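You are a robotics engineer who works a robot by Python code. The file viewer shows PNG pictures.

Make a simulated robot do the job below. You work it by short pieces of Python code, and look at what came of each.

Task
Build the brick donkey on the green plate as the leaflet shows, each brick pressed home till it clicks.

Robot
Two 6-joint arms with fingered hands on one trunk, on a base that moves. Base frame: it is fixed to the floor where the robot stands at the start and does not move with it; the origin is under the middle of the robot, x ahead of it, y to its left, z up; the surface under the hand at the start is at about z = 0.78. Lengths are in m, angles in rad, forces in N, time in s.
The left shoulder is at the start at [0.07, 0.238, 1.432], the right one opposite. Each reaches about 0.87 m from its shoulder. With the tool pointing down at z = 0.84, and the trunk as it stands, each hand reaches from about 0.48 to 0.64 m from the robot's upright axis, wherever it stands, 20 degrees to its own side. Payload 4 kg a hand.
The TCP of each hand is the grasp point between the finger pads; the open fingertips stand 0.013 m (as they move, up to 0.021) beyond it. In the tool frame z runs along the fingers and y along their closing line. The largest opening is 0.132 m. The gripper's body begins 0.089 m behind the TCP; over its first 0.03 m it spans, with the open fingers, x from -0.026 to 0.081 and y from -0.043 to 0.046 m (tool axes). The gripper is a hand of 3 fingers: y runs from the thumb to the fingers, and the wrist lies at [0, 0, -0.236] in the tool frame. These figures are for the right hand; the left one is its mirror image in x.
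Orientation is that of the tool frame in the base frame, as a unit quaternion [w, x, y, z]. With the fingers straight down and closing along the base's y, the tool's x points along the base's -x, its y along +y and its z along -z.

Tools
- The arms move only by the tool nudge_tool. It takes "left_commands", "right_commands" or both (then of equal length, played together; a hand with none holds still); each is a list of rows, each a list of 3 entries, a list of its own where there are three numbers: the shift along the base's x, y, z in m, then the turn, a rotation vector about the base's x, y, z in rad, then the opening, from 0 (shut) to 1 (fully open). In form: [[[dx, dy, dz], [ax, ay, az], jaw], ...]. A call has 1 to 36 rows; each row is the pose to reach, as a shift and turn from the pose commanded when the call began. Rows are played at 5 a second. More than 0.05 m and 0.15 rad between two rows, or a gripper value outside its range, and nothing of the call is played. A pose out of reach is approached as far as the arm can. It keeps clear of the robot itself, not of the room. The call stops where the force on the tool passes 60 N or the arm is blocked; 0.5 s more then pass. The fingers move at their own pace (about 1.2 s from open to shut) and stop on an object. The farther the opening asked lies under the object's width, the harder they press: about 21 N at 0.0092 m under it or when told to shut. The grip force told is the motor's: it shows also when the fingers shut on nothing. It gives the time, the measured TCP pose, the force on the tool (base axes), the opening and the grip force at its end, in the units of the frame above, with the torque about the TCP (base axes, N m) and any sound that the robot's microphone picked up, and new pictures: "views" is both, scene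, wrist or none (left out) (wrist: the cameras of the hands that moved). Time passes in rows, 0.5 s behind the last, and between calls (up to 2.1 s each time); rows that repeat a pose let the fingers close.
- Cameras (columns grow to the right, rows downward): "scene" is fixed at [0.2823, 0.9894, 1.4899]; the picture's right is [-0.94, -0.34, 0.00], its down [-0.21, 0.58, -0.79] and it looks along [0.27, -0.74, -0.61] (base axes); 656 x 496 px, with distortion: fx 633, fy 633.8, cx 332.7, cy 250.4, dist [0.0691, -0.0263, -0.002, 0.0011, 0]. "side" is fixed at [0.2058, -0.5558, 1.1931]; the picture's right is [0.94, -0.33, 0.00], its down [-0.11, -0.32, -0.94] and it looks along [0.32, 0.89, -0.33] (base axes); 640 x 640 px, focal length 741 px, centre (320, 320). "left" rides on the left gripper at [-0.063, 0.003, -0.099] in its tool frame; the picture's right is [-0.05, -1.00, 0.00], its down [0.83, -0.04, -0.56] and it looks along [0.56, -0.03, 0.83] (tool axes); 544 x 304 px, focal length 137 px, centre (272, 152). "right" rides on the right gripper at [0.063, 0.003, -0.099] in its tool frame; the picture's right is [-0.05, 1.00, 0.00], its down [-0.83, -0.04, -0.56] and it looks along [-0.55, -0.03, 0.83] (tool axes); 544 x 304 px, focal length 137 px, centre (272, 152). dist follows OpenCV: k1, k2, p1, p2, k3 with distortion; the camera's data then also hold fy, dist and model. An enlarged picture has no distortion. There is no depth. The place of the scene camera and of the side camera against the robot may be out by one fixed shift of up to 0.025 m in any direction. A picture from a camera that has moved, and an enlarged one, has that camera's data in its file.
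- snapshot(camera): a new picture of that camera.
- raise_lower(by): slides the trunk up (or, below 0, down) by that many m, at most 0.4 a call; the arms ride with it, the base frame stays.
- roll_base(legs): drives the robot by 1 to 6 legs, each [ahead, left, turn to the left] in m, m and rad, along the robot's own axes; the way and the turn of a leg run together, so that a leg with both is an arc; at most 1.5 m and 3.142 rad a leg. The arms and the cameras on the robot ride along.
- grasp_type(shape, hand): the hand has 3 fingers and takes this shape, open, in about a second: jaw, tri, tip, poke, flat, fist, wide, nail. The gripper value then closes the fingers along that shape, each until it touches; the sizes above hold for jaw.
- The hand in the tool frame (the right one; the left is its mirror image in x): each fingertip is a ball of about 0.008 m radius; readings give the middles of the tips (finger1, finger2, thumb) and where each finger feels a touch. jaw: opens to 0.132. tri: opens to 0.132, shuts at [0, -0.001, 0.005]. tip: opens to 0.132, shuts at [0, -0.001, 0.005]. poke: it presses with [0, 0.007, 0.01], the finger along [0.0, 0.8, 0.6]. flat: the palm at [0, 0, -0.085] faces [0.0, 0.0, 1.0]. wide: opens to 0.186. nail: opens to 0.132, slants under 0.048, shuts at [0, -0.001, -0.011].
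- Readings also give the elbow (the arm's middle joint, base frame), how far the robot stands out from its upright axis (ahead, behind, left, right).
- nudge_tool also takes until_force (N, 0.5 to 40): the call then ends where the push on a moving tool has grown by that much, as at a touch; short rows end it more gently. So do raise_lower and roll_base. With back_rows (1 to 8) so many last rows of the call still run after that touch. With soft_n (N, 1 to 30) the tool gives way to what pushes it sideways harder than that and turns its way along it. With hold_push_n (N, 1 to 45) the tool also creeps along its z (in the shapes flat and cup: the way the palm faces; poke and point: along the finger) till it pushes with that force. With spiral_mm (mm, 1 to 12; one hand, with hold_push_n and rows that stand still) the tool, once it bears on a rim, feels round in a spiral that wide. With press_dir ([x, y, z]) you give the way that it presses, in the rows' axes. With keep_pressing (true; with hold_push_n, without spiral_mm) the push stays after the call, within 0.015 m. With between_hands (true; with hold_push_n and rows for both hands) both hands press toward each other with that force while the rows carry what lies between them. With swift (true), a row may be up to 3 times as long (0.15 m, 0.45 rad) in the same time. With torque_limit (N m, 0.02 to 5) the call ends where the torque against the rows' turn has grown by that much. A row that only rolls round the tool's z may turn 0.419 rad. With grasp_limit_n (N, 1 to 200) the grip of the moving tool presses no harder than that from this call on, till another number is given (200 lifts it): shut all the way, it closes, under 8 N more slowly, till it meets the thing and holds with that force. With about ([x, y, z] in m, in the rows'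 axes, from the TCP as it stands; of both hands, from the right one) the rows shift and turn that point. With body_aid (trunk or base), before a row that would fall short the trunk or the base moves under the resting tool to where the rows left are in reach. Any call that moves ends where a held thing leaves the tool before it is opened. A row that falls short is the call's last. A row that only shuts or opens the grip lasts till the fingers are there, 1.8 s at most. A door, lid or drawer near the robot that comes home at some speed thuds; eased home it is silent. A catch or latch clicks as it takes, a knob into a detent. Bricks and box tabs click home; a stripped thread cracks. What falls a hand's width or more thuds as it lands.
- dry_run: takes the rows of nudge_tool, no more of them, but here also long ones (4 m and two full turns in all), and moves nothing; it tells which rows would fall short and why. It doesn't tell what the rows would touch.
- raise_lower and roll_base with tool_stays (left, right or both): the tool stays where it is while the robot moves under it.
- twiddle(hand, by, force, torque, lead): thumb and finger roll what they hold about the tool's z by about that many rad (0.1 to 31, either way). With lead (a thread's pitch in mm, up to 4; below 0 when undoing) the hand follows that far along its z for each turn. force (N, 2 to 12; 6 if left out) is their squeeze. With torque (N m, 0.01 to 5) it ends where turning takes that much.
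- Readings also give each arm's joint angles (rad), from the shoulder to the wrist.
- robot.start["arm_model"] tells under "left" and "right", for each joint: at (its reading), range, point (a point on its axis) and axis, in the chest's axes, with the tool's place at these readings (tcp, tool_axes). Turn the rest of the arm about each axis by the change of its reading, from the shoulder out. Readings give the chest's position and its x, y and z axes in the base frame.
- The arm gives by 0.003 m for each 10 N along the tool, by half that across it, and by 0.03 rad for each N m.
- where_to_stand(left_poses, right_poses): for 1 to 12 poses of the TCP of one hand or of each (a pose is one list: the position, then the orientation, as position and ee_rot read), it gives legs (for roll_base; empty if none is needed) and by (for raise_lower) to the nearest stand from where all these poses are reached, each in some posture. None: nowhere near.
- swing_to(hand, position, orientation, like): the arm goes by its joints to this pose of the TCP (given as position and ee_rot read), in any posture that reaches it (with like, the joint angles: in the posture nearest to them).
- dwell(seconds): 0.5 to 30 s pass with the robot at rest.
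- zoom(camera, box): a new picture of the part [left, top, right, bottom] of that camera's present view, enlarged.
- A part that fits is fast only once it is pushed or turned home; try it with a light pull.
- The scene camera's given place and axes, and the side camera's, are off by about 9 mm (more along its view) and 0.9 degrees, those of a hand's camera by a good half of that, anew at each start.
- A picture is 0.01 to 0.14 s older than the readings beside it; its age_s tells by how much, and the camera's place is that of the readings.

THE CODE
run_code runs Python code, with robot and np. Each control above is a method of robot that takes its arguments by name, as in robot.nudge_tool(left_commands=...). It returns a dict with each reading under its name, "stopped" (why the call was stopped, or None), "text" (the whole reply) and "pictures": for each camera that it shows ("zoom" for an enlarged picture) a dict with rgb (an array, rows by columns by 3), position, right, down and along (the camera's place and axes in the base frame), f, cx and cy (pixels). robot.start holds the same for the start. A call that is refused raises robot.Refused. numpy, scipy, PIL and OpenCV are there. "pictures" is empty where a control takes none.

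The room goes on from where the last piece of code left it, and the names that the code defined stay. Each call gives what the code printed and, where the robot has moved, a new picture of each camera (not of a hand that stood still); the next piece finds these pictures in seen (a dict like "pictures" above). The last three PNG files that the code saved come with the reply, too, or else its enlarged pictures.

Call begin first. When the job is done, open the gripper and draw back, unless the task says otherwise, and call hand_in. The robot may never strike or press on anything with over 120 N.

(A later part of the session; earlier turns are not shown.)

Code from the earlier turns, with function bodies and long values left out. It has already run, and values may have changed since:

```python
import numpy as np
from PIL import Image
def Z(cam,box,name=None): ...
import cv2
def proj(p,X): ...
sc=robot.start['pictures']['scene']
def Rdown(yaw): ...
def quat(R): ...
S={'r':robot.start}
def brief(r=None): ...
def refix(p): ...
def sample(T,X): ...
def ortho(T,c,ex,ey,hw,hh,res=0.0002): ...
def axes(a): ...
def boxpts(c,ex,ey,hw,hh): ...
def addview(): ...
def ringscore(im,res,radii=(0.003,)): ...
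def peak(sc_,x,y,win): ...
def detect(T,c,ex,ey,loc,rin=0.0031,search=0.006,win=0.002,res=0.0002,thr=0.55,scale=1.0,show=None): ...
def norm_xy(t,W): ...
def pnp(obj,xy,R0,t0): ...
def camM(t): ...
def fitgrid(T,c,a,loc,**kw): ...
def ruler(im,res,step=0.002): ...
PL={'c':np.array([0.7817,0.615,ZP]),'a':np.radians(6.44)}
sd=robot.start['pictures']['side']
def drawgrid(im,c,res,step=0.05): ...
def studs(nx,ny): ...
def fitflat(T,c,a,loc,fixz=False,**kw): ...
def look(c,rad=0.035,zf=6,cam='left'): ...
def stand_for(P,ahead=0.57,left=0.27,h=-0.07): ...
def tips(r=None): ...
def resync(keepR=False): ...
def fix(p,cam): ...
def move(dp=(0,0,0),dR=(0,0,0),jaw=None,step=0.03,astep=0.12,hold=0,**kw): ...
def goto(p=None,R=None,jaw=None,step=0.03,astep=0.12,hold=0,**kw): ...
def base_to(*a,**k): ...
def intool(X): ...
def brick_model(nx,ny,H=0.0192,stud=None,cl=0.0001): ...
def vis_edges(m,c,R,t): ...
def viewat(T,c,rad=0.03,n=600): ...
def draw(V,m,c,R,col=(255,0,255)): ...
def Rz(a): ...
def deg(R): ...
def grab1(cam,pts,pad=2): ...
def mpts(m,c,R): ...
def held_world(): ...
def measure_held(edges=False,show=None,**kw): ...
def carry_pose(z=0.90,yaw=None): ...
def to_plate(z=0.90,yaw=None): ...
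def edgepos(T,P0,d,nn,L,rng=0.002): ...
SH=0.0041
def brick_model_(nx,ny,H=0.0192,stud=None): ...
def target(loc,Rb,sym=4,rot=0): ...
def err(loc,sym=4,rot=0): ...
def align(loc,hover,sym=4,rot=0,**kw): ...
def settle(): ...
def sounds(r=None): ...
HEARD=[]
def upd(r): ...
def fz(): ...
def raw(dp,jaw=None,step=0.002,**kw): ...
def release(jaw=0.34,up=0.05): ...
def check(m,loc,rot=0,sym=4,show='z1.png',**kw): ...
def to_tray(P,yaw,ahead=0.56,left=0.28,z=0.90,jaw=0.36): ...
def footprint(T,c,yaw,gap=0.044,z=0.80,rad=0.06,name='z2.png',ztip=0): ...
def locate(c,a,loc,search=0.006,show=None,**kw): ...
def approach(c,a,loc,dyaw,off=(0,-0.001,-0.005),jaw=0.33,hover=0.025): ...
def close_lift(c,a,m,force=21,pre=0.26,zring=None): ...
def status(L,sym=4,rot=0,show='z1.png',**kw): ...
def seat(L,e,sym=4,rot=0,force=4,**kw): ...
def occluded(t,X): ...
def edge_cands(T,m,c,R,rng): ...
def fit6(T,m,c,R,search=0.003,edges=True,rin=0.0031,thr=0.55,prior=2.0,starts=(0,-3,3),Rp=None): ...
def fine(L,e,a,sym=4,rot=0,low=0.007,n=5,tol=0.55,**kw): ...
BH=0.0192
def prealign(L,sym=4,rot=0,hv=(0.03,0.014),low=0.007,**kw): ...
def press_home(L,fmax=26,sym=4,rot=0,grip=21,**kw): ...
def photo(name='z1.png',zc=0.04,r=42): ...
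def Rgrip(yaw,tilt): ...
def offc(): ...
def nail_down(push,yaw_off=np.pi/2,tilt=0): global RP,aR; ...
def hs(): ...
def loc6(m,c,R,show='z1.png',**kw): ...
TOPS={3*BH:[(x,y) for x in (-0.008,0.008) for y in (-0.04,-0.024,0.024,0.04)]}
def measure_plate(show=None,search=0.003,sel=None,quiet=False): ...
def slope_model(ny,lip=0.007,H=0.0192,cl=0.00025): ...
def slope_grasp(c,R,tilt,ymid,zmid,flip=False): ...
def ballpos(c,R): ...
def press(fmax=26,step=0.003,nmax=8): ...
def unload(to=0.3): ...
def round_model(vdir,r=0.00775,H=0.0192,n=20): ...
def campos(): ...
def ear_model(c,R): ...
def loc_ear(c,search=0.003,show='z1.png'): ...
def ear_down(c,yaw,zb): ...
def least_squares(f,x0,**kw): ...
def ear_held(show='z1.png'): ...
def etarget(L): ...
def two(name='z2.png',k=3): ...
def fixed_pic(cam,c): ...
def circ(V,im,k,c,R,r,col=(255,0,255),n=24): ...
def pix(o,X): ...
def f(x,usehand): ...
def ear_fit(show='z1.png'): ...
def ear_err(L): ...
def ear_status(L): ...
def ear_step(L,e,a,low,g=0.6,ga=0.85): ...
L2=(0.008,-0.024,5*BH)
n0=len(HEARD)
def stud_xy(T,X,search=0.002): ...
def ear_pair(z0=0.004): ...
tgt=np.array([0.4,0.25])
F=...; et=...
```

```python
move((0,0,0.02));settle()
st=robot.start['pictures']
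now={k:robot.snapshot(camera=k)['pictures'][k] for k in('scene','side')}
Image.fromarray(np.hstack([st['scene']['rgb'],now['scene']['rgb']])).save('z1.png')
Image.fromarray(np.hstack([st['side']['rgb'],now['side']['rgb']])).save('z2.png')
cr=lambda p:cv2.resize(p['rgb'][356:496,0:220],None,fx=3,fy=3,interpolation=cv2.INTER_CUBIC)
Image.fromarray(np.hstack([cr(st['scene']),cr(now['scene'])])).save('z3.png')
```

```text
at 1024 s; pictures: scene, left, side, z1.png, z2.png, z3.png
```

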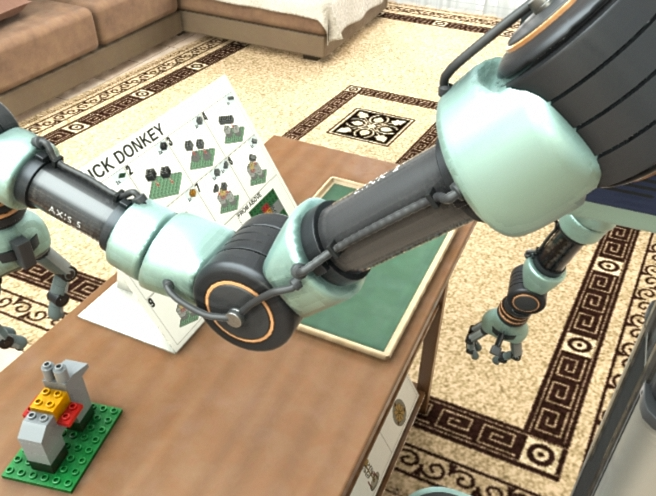

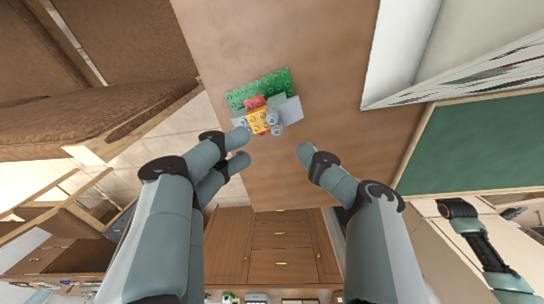

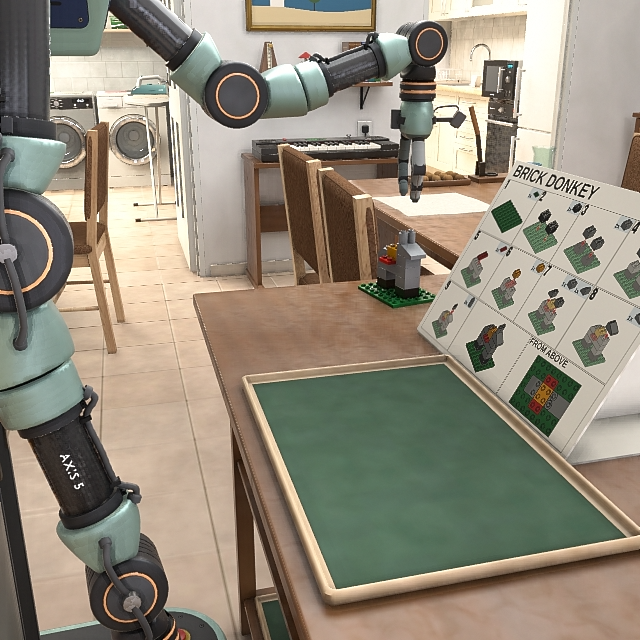

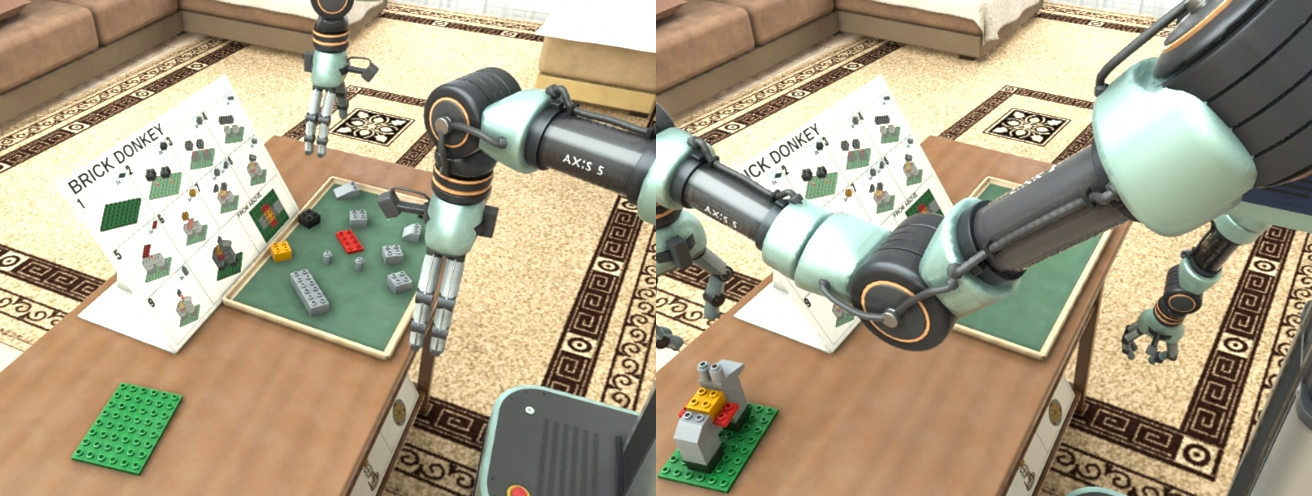

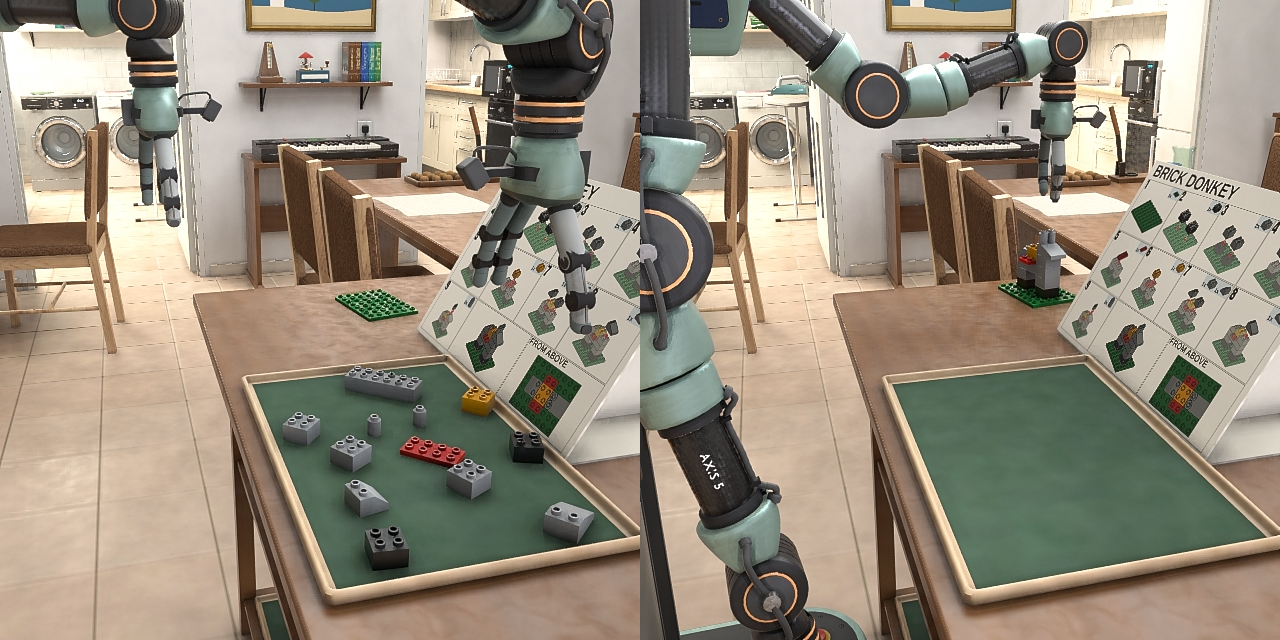

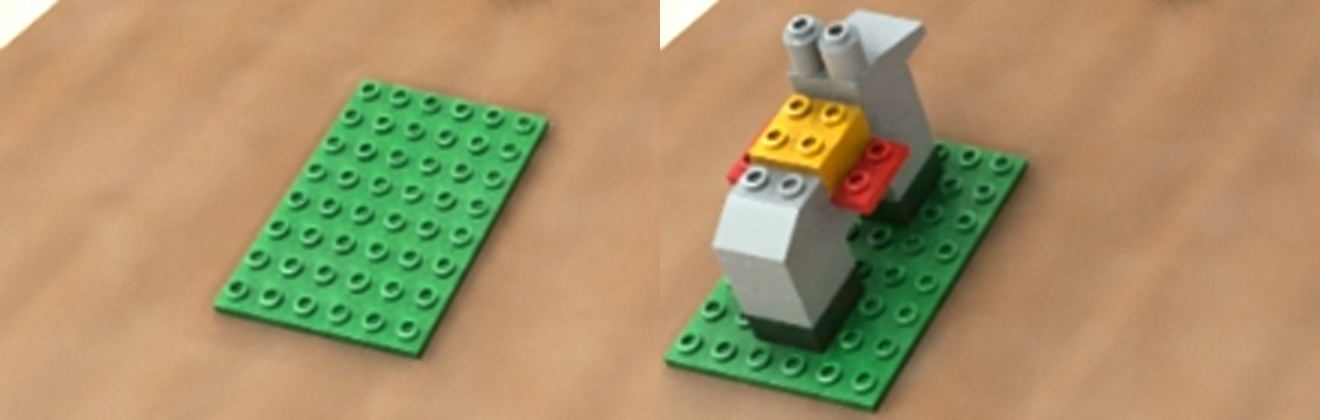

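```python
def back(p,uv,z):
    s_=least_squares(lambda x:proj(p,[x[0],x[1],z])-uv,[0.75,0.6]);return s_.x
cs=[np.array(q)/3+[0,356] for q in((237,288),(407,328),(524,124))]
cn=[(np.array(q)-[660,0])/3+[0,356] for q in((688,341),(864,379),(1005,163))]
D=np.array([back(sc,a_,0.794)-back(sc,b_,0.794) for a_,b_ in zip(cs,cn)]);print(D,np.linalg.norm(D,axis=1));D0=D.mean(0)
Rt=Rdown(PL['a']-np.pi/2);G=PL['c']+PL['R']@np.array([0,0.002,0.0795-SH])+[0,0,0.0015]
goto([G[0],G[1],0.965],Rt,jaw=0.38,astep=0.1);settle();resync();measure_plate(search=0.006)
G=PL['c']+PL['R']@np.array([0,0.002,0.0795-SH])+[0,0,0.0015]-Rt@np.array([0,0.0005,0])
goto(G+[0,0,0.05],Rt,step=0.015);settle();resync();measure_plate(search=0.004);brief()
ballpos(PL['c']-[0,0,SH],PL['R']);photo('z1.png',zc=0.08)
```

```text
[[-0.0635 -0.0482]
 [-0.063  -0.0463]
 [-0.0635 -0.0455]] [0.0797 0.0782 0.0781]
plate [0.7808 0.6137 0.7933] [-0.09  0.29  6.45] n 27 good 23 tops 9 / 11
plate [0.7806 0.6139 0.795 ] [-0.05  0.26  6.46] n 18 good 16 tops 7 / 9
t 1028.9 stop None p [0.78   0.6146 0.9226] yaw -83.51 zax [-0.0028 -0.0002 -1.    ] F [-0.6, 0.4, 0.2] T [-0.03, -0.02, 0.02] gap 0.0497 grip 0.1
   tip in part frame [ 32.3 -11.  128.9]
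   tip in part frame [ 31.9  12.  130.7]
   tip in part frame [-34.    0.4 131.3]
at 1029 s; pictures: scene, left, side, z1.png
```

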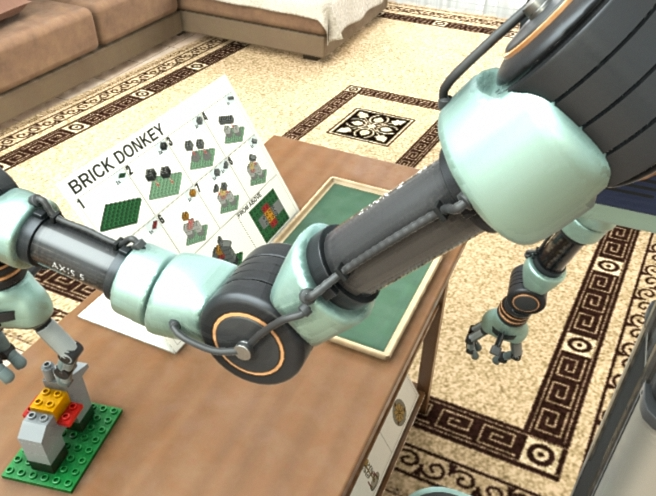

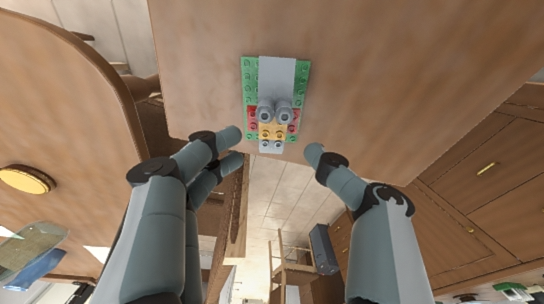

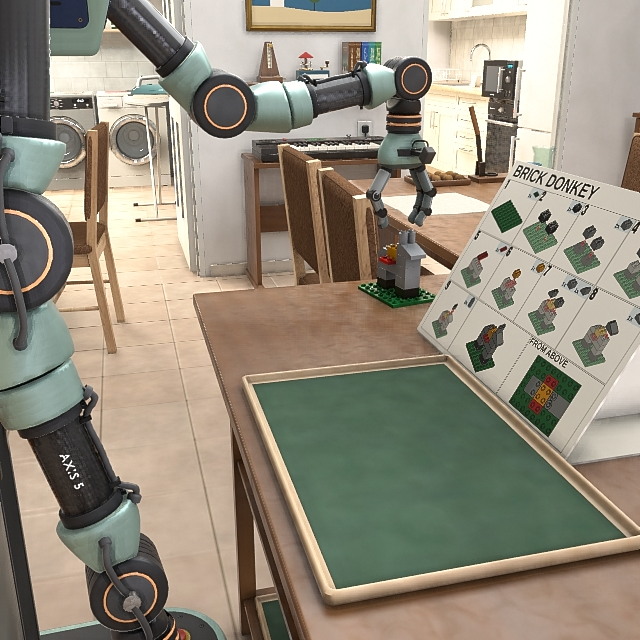

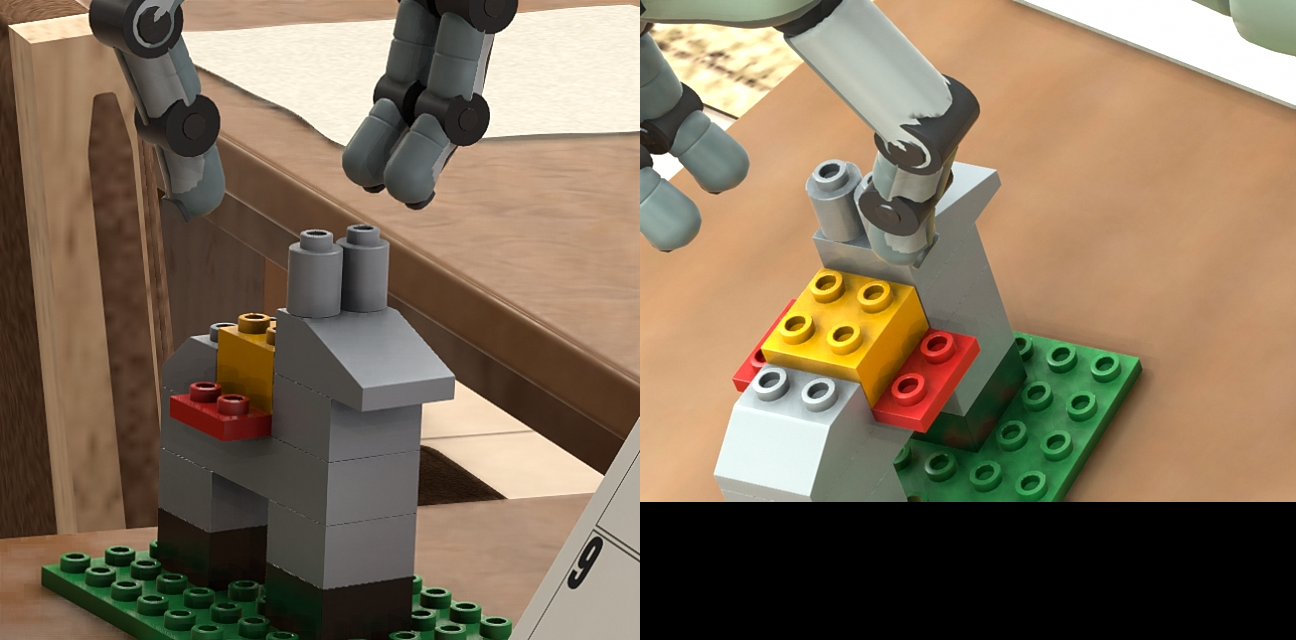

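```python
G=PL['c']+PL['R']@np.array([0.0005,0.001,0.0795-SH])+[0,0,0.0015]
goto(G+[0,0,0.012],Rt,step=0.008,until_force=3);settle();brief();resync();measure_plate(search=0.003);ballpos(PL['c']-[0,0,SH],PL['R'])
G=PL['c']+PL['R']@np.array([0.0005,0.001,0.0795-SH])+[0,0,0.0015]
goto(G,Rt,step=0.003,until_force=3);settle();brief();resync();measure_plate(search=0.003);ballpos(PL['c']-[0,0,SH],PL['R'])
print(fz());photo('z1.png',zc=0.08)
```

```text
t 1031.3 stop None p [0.7801 0.6163 0.8821] yaw -83.51 zax [-0.0028 -0.0002 -1.    ] F [-0.9, 1.1, -0.6] T [0.02, 0.0, -0.02] gap 0.0497 grip 0.0
plate [0.7801 0.6139 0.7935] [-0.03  0.31  6.48] n 17 good 15 tops 6 / 7
   tip in part frame [32.8 -9.2 90. ]
   tip in part frame [32.5 13.8 91.7]
   tip in part frame [-33.5   2.2  92.3]
t 1033.1 stop None p [0.7814 0.6146 0.8692] yaw -83.51 zax [ 0.0058 -0.0025 -1.    ] F [-0.4, -0.2, -0.2] T [0.01, -0.03, 0.01] gap 0.0497 grip 0.1
plate [0.78   0.6143 0.7935] [0.13 0.3  6.44] n 14 good 13 tops 7 / 7
   tip in part frame [ 34.3 -11.2  77.8]
   tip in part frame [34.  11.8 79.3]
   tip in part frame [-32.    0.2  79.4]
[0.17 0.24 0.08]
at 1034 s; pictures: scene, left, side, z1.png
```

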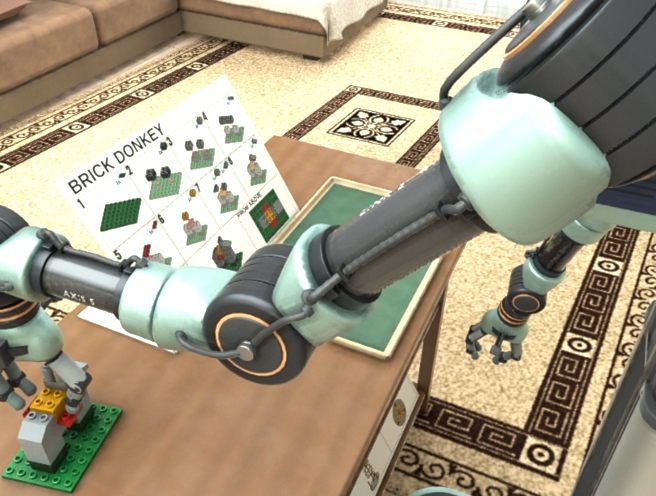

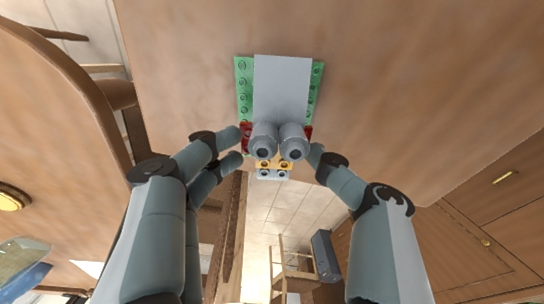

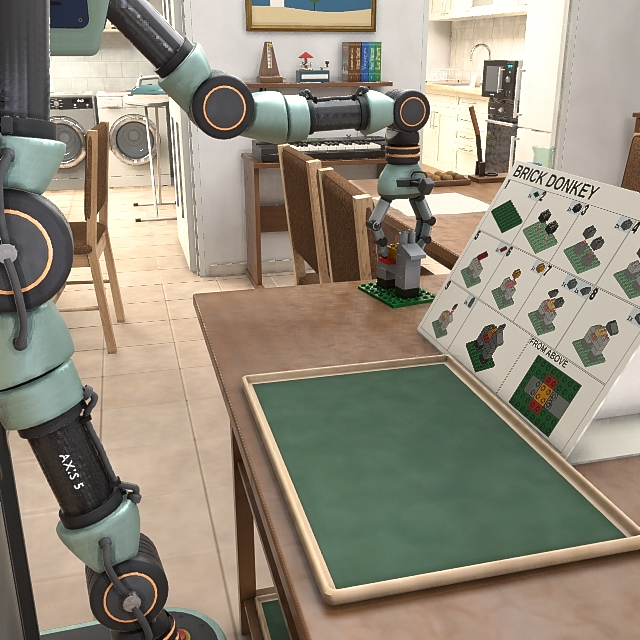

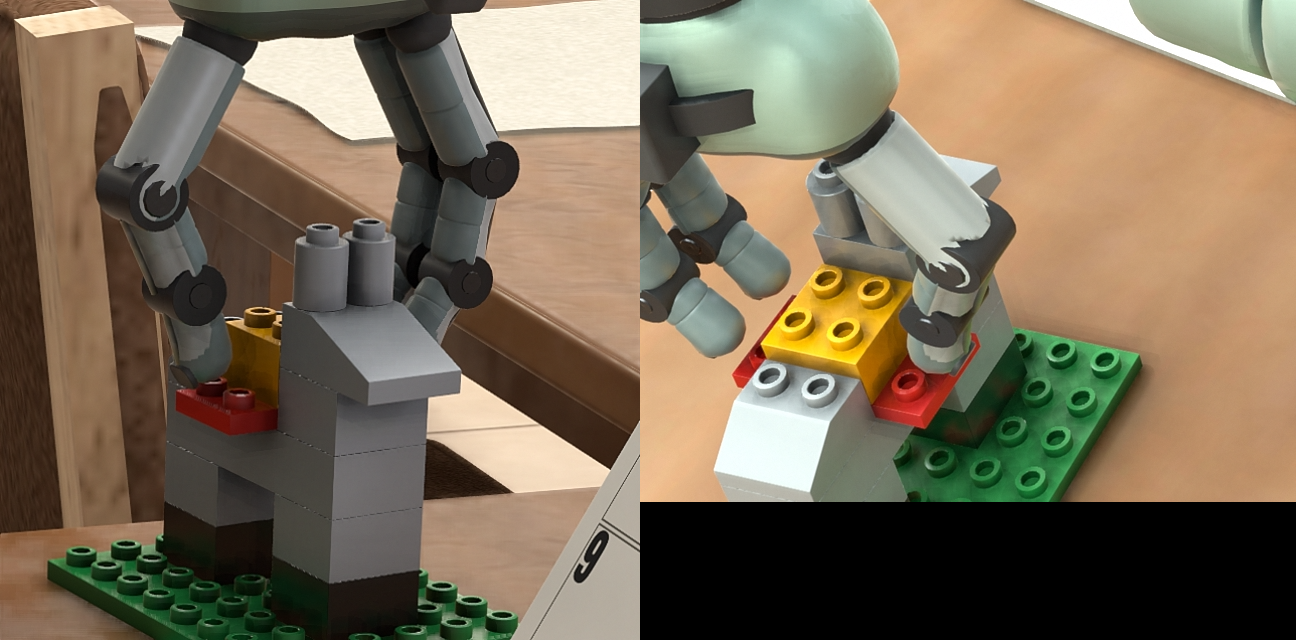

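```python
move(PL['R']@np.array([-0.001,0,0.0012]),step=0.002);settle()
move(jaw=0.29,hold=1,grasp_limit_n=5);move(jaw=0.1,hold=5);brief();print(fz(),S['r'].get('left_touch'));resync();measure_plate(search=0.004)
c0=PL['c'].copy();u=np.r_[D0/np.linalg.norm(D0),0]
move(u*0.008,step=0.002,until_force=4);print(S['r']['stopped'],fz());PL['c']=PL['c']+u*0.008;measure_plate(search=0.005);print('slid',(PL['c']-c0)*1000)
photo('z1.png',zc=0.06)
```

```text
t 1037.5 stop None p [0.7812 0.6163 0.8704] yaw -83.51 zax [ 0.0058 -0.0025 -1.    ] F [-0.1, -1.2, 0.2] T [0.03, -0.05, 0.01] gap 0.0253 grip 4.9
[0.26 0.32 0.51] [[-0.0106, 0.0164, 0.0057], [0.0126, 0.0159, 0.006], [-0.0002, -0.0162, 0.0053]]
plate [0.781  0.6153 0.7935] [0.17 0.31 6.43] n 14 good 13 tops 6 / 6
None [-0.02  0.03 -0.08]
plate [0.7741 0.6105 0.7932] [0.19 0.58 6.43] n 14 good 13 tops 6 / 6
slid [-6.8571 -4.7973 -0.2593]
at 1040 s; pictures: scene, left, side, z1.png
```

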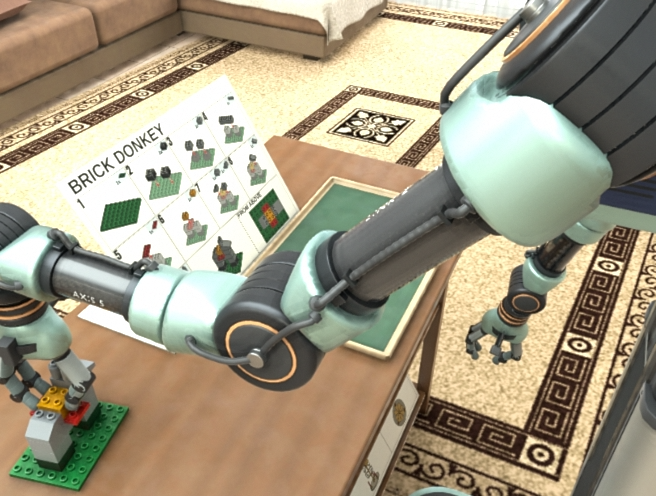

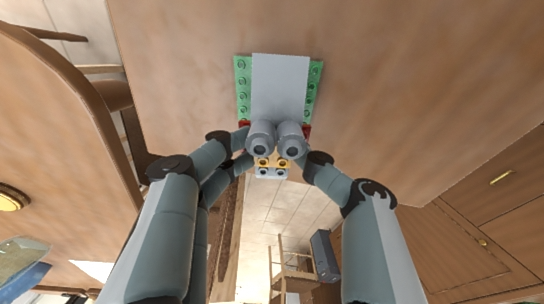

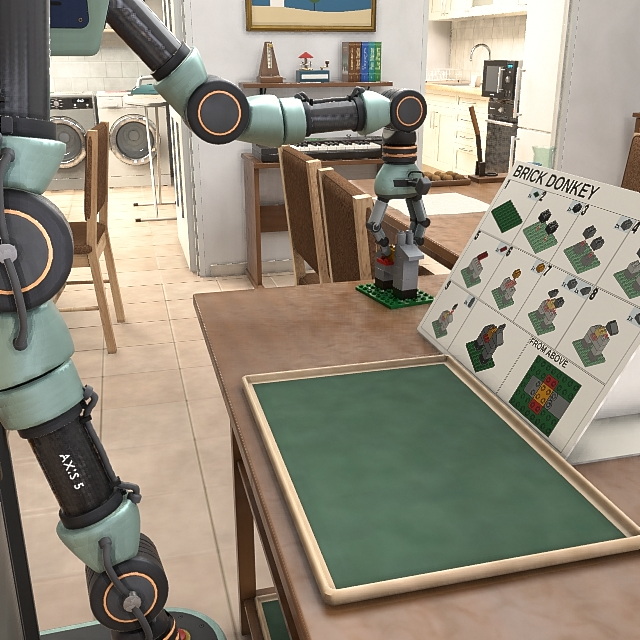

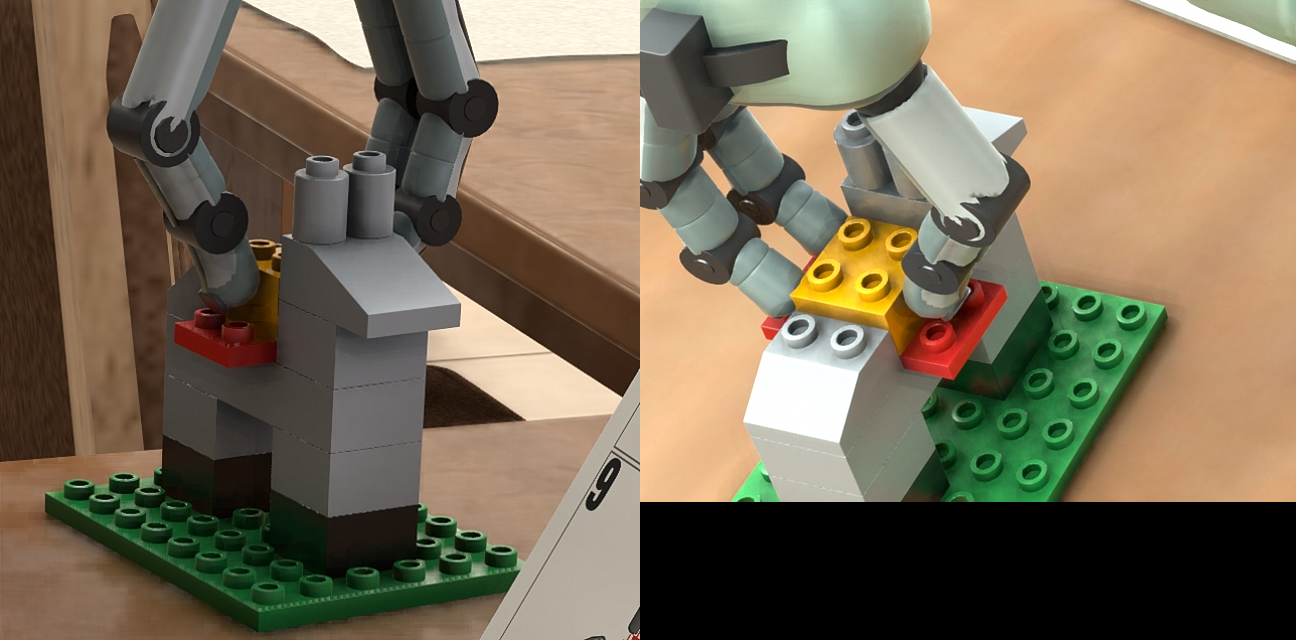

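```python
for i in range(3):
    move(u*0.011,step=0.002,until_force=4);F=fz();print(S['r']['stopped'],F);PL['c']=PL['c']+u*0.011;measure_plate(search=0.005);print('slid',(PL['c']-c0)*1000)
    if S['r']['stopped'] or np.linalg.norm(F)>3: break
move((0,0,-0.0005),step=0.001);print(fz())
move(jaw=0.27,hold=1);move(jaw=0.42,hold=2);brief()
move((0,0,0.02),step=0.005,until_force=3);move((0,0,0.04),step=0.01);move((0,0,0.04));settle();resync();brief()
measure_plate(search=0.005);print('slid',(PL['c']-c0)*1000,HEARD[-2:]);photo('z1.png',zc=0.055)
```

```text
None [ 0.71 -0.14 -0.63]
plate [0.7656 0.6039 0.7934] [0.16 0.3  6.51] n 14 good 14 tops 6 / 6
slid [-15.3246 -11.353   -0.0793]
None [0.16 0.05 0.51]
plate [0.7568 0.5975 0.7934] [0.17 0.3  6.51] n 14 good 13 tops 6 / 6
slid [-24.1797 -17.824   -0.1164]
None [ 0.76 -0.2  -0.03]
plate [0.7479 0.5909 0.7934] [0.16 0.3  6.47] n 14 good 13 tops 6 / 6
slid [-33.0321 -24.4094  -0.1138]
[-0.1  -0.64 -0.11]
t 1049.8 stop None p [0.7485 0.5903 0.8709] yaw -83.51 zax [ 0.0058 -0.0025 -1.    ] F [-0.6, 0.2, 0.3] T [-0.03, 0.01, -0.03] gap 0.056 grip 0.1
t 1053.6 stop None p [0.7464 0.5907 0.972 ] yaw -83.52 zax [ 0.0045 -0.004  -1.    ] F [-0.3, -0.2, -0.5] T [0.01, 0.0, 0.02] gap 0.0561 grip 0.1
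plate [0.746  0.5896 0.7937] [-0.06  0.27  6.4 ] n 26 good 22 tops 8 / 10
slid [-34.923  -25.7064   0.2109] [(942.1, 'heard: click'), (1013.3, 'heard: click')]
at 1054 s; pictures: scene, left, side, z1.png
```

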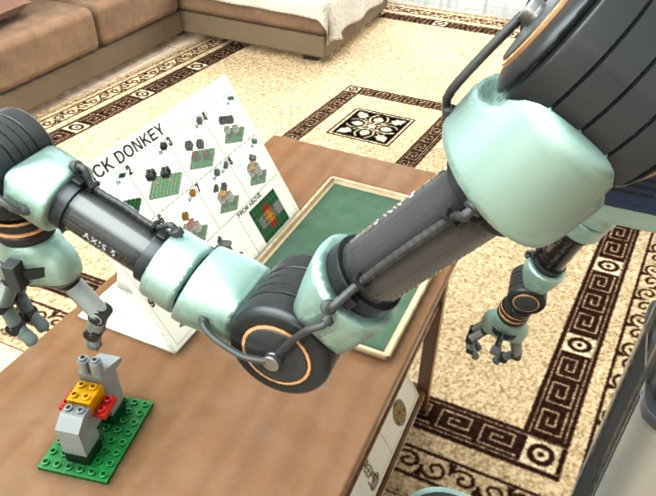

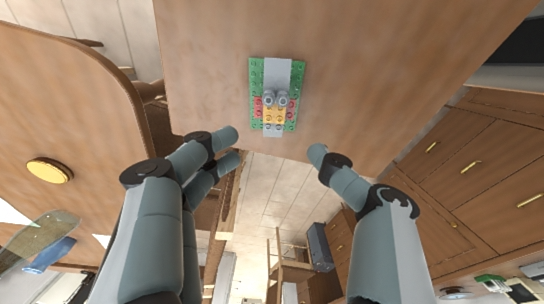

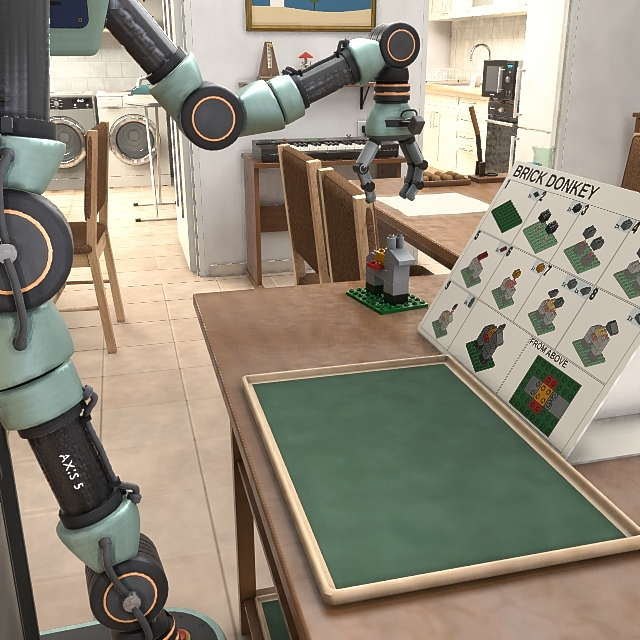

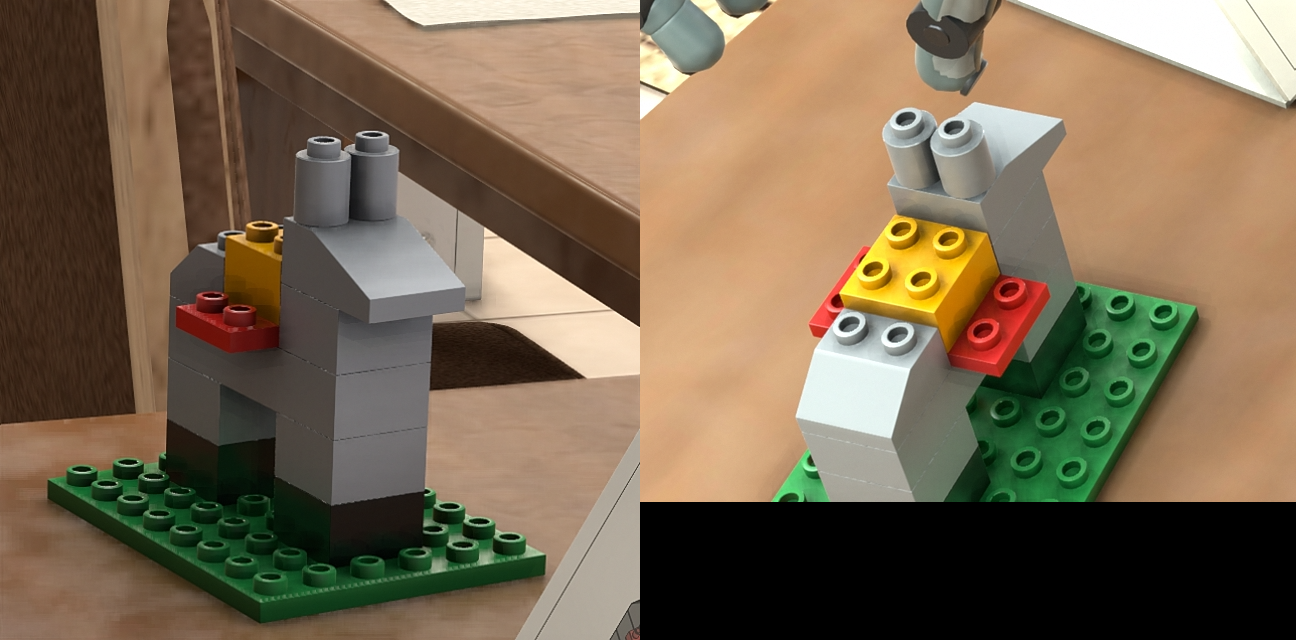

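```python
move(jaw=1.0,grasp_limit_n=200,hold=3);upd(robot.raise_lower(by=0.06));settle();resync()
base_to(0.0,0.33,-0.07);upd(robot.dwell(seconds=2));brief()
c=PL['c']+[0,0,0.05]
u_,v_=proj(sd,c);A=Z('side',[u_-53,v_-53,u_+53,v_+53])['rgb']
u_,v_=proj(sc,c);B=Z('scene',[max(u_-95,0),351,max(u_-95,0)+190,495])['rgb']
B=np.vstack([B,np.zeros((640-B.shape[0],B.shape[1],3),np.uint8)]);Image.fromarray(np.hstack([A,B])).save('z1.png')
Z('side',[410,190,640,420],'z2.png');Z('scene',[50,110,320,340],'z3.png');print(HEARD[-2:])
```

```text
base [0.0002, 0.3238, -0.063] None
t 1061.7 stop None p [0.5819 0.5497 1.0328] yaw -83.35 zax [ 0.0058 -0.0025 -1.    ] F [0.0, 0.0, -0.2] T [-0.01, -0.01, -0.02] gap 0.1314 grip 0.0
[(942.1, 'heard: click'), (1013.3, 'heard: click')]
at 1062 s; pictures: scene, right, left, side, z1.png, z2.png, z3.png
```

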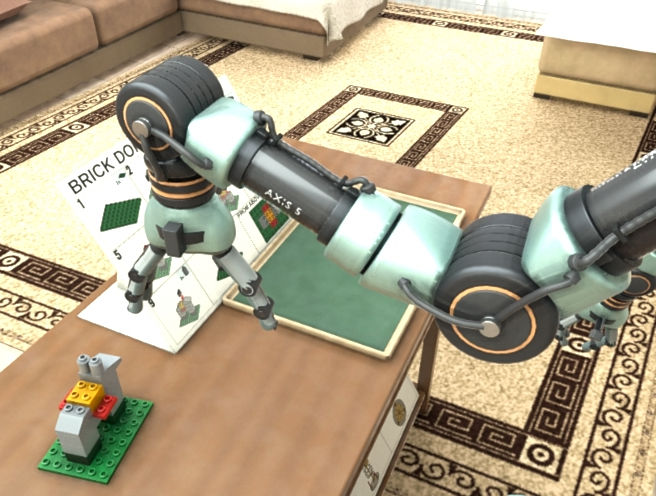

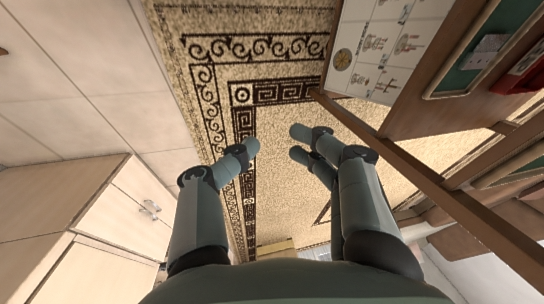

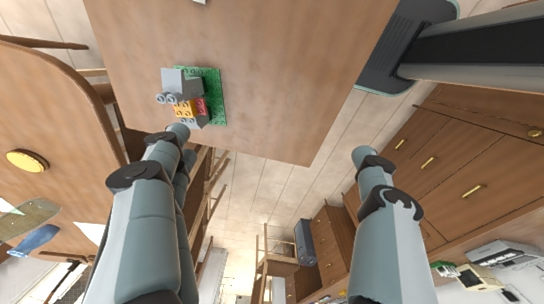

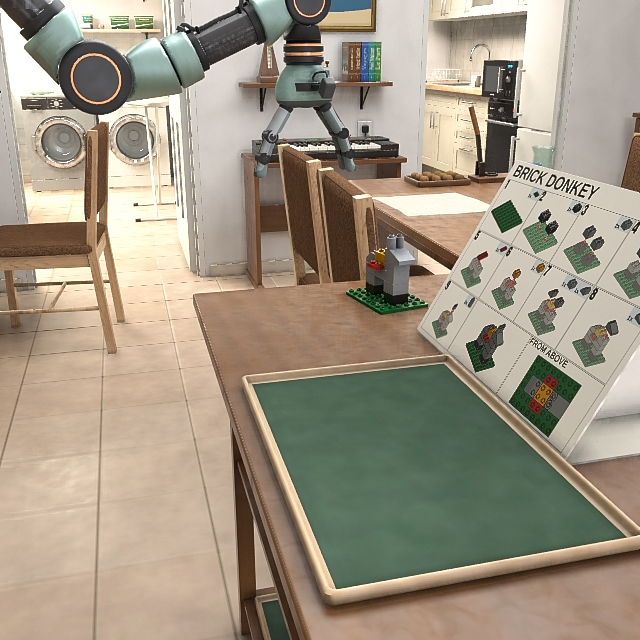

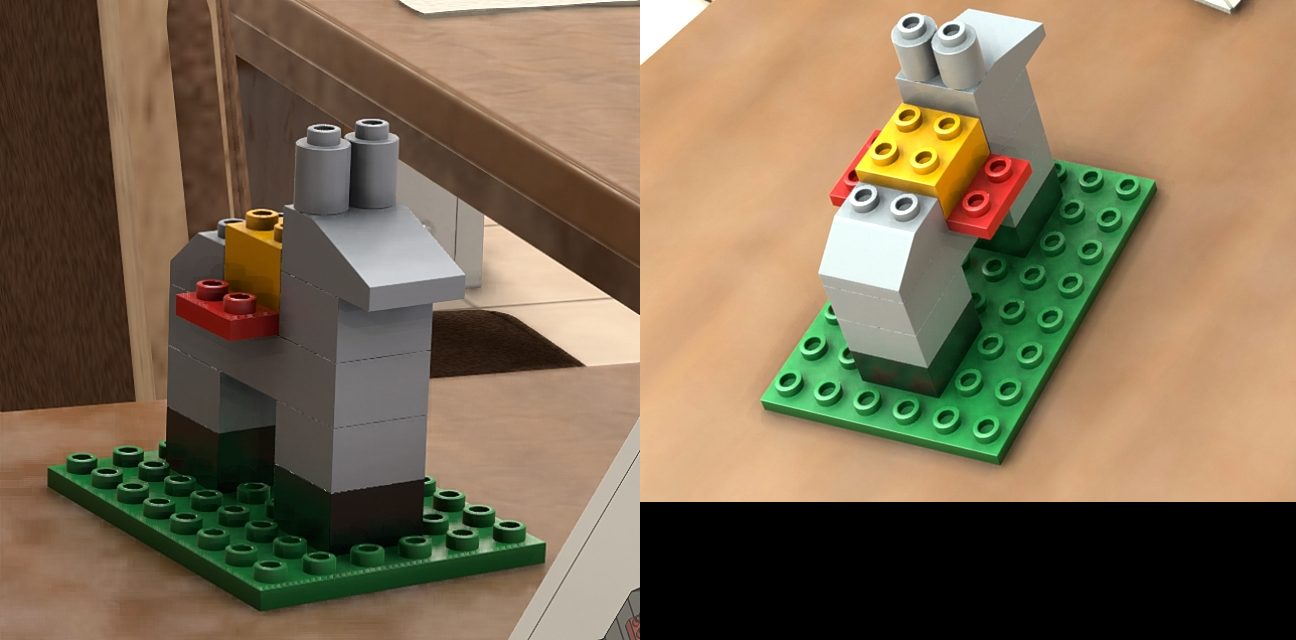

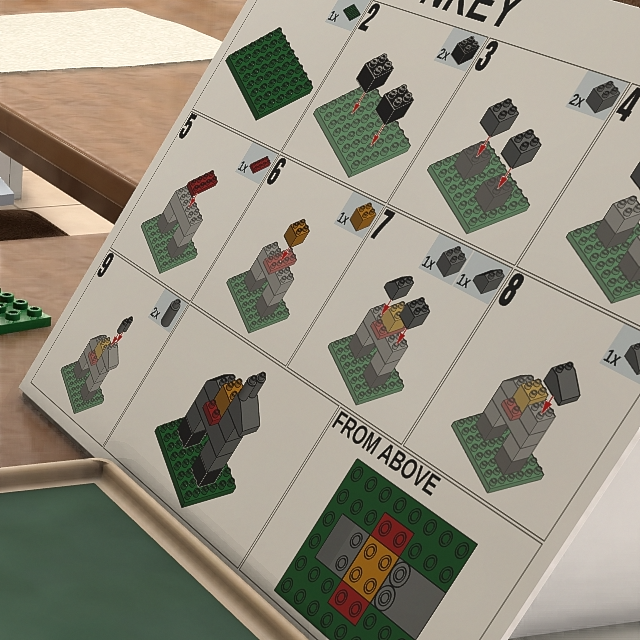

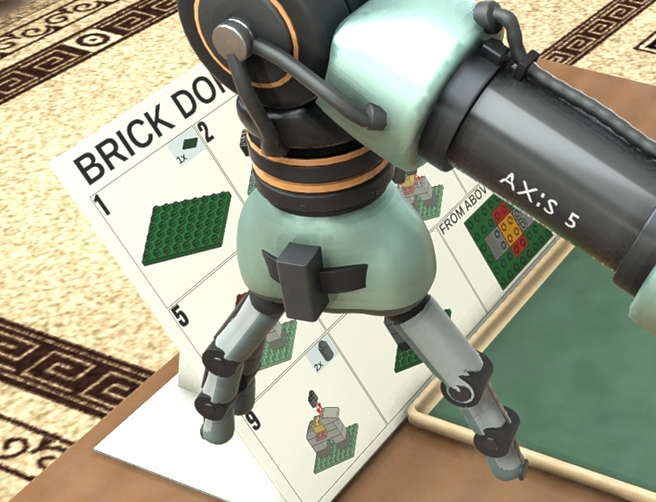

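Request:
hand_in()

```text
Handed in.
```

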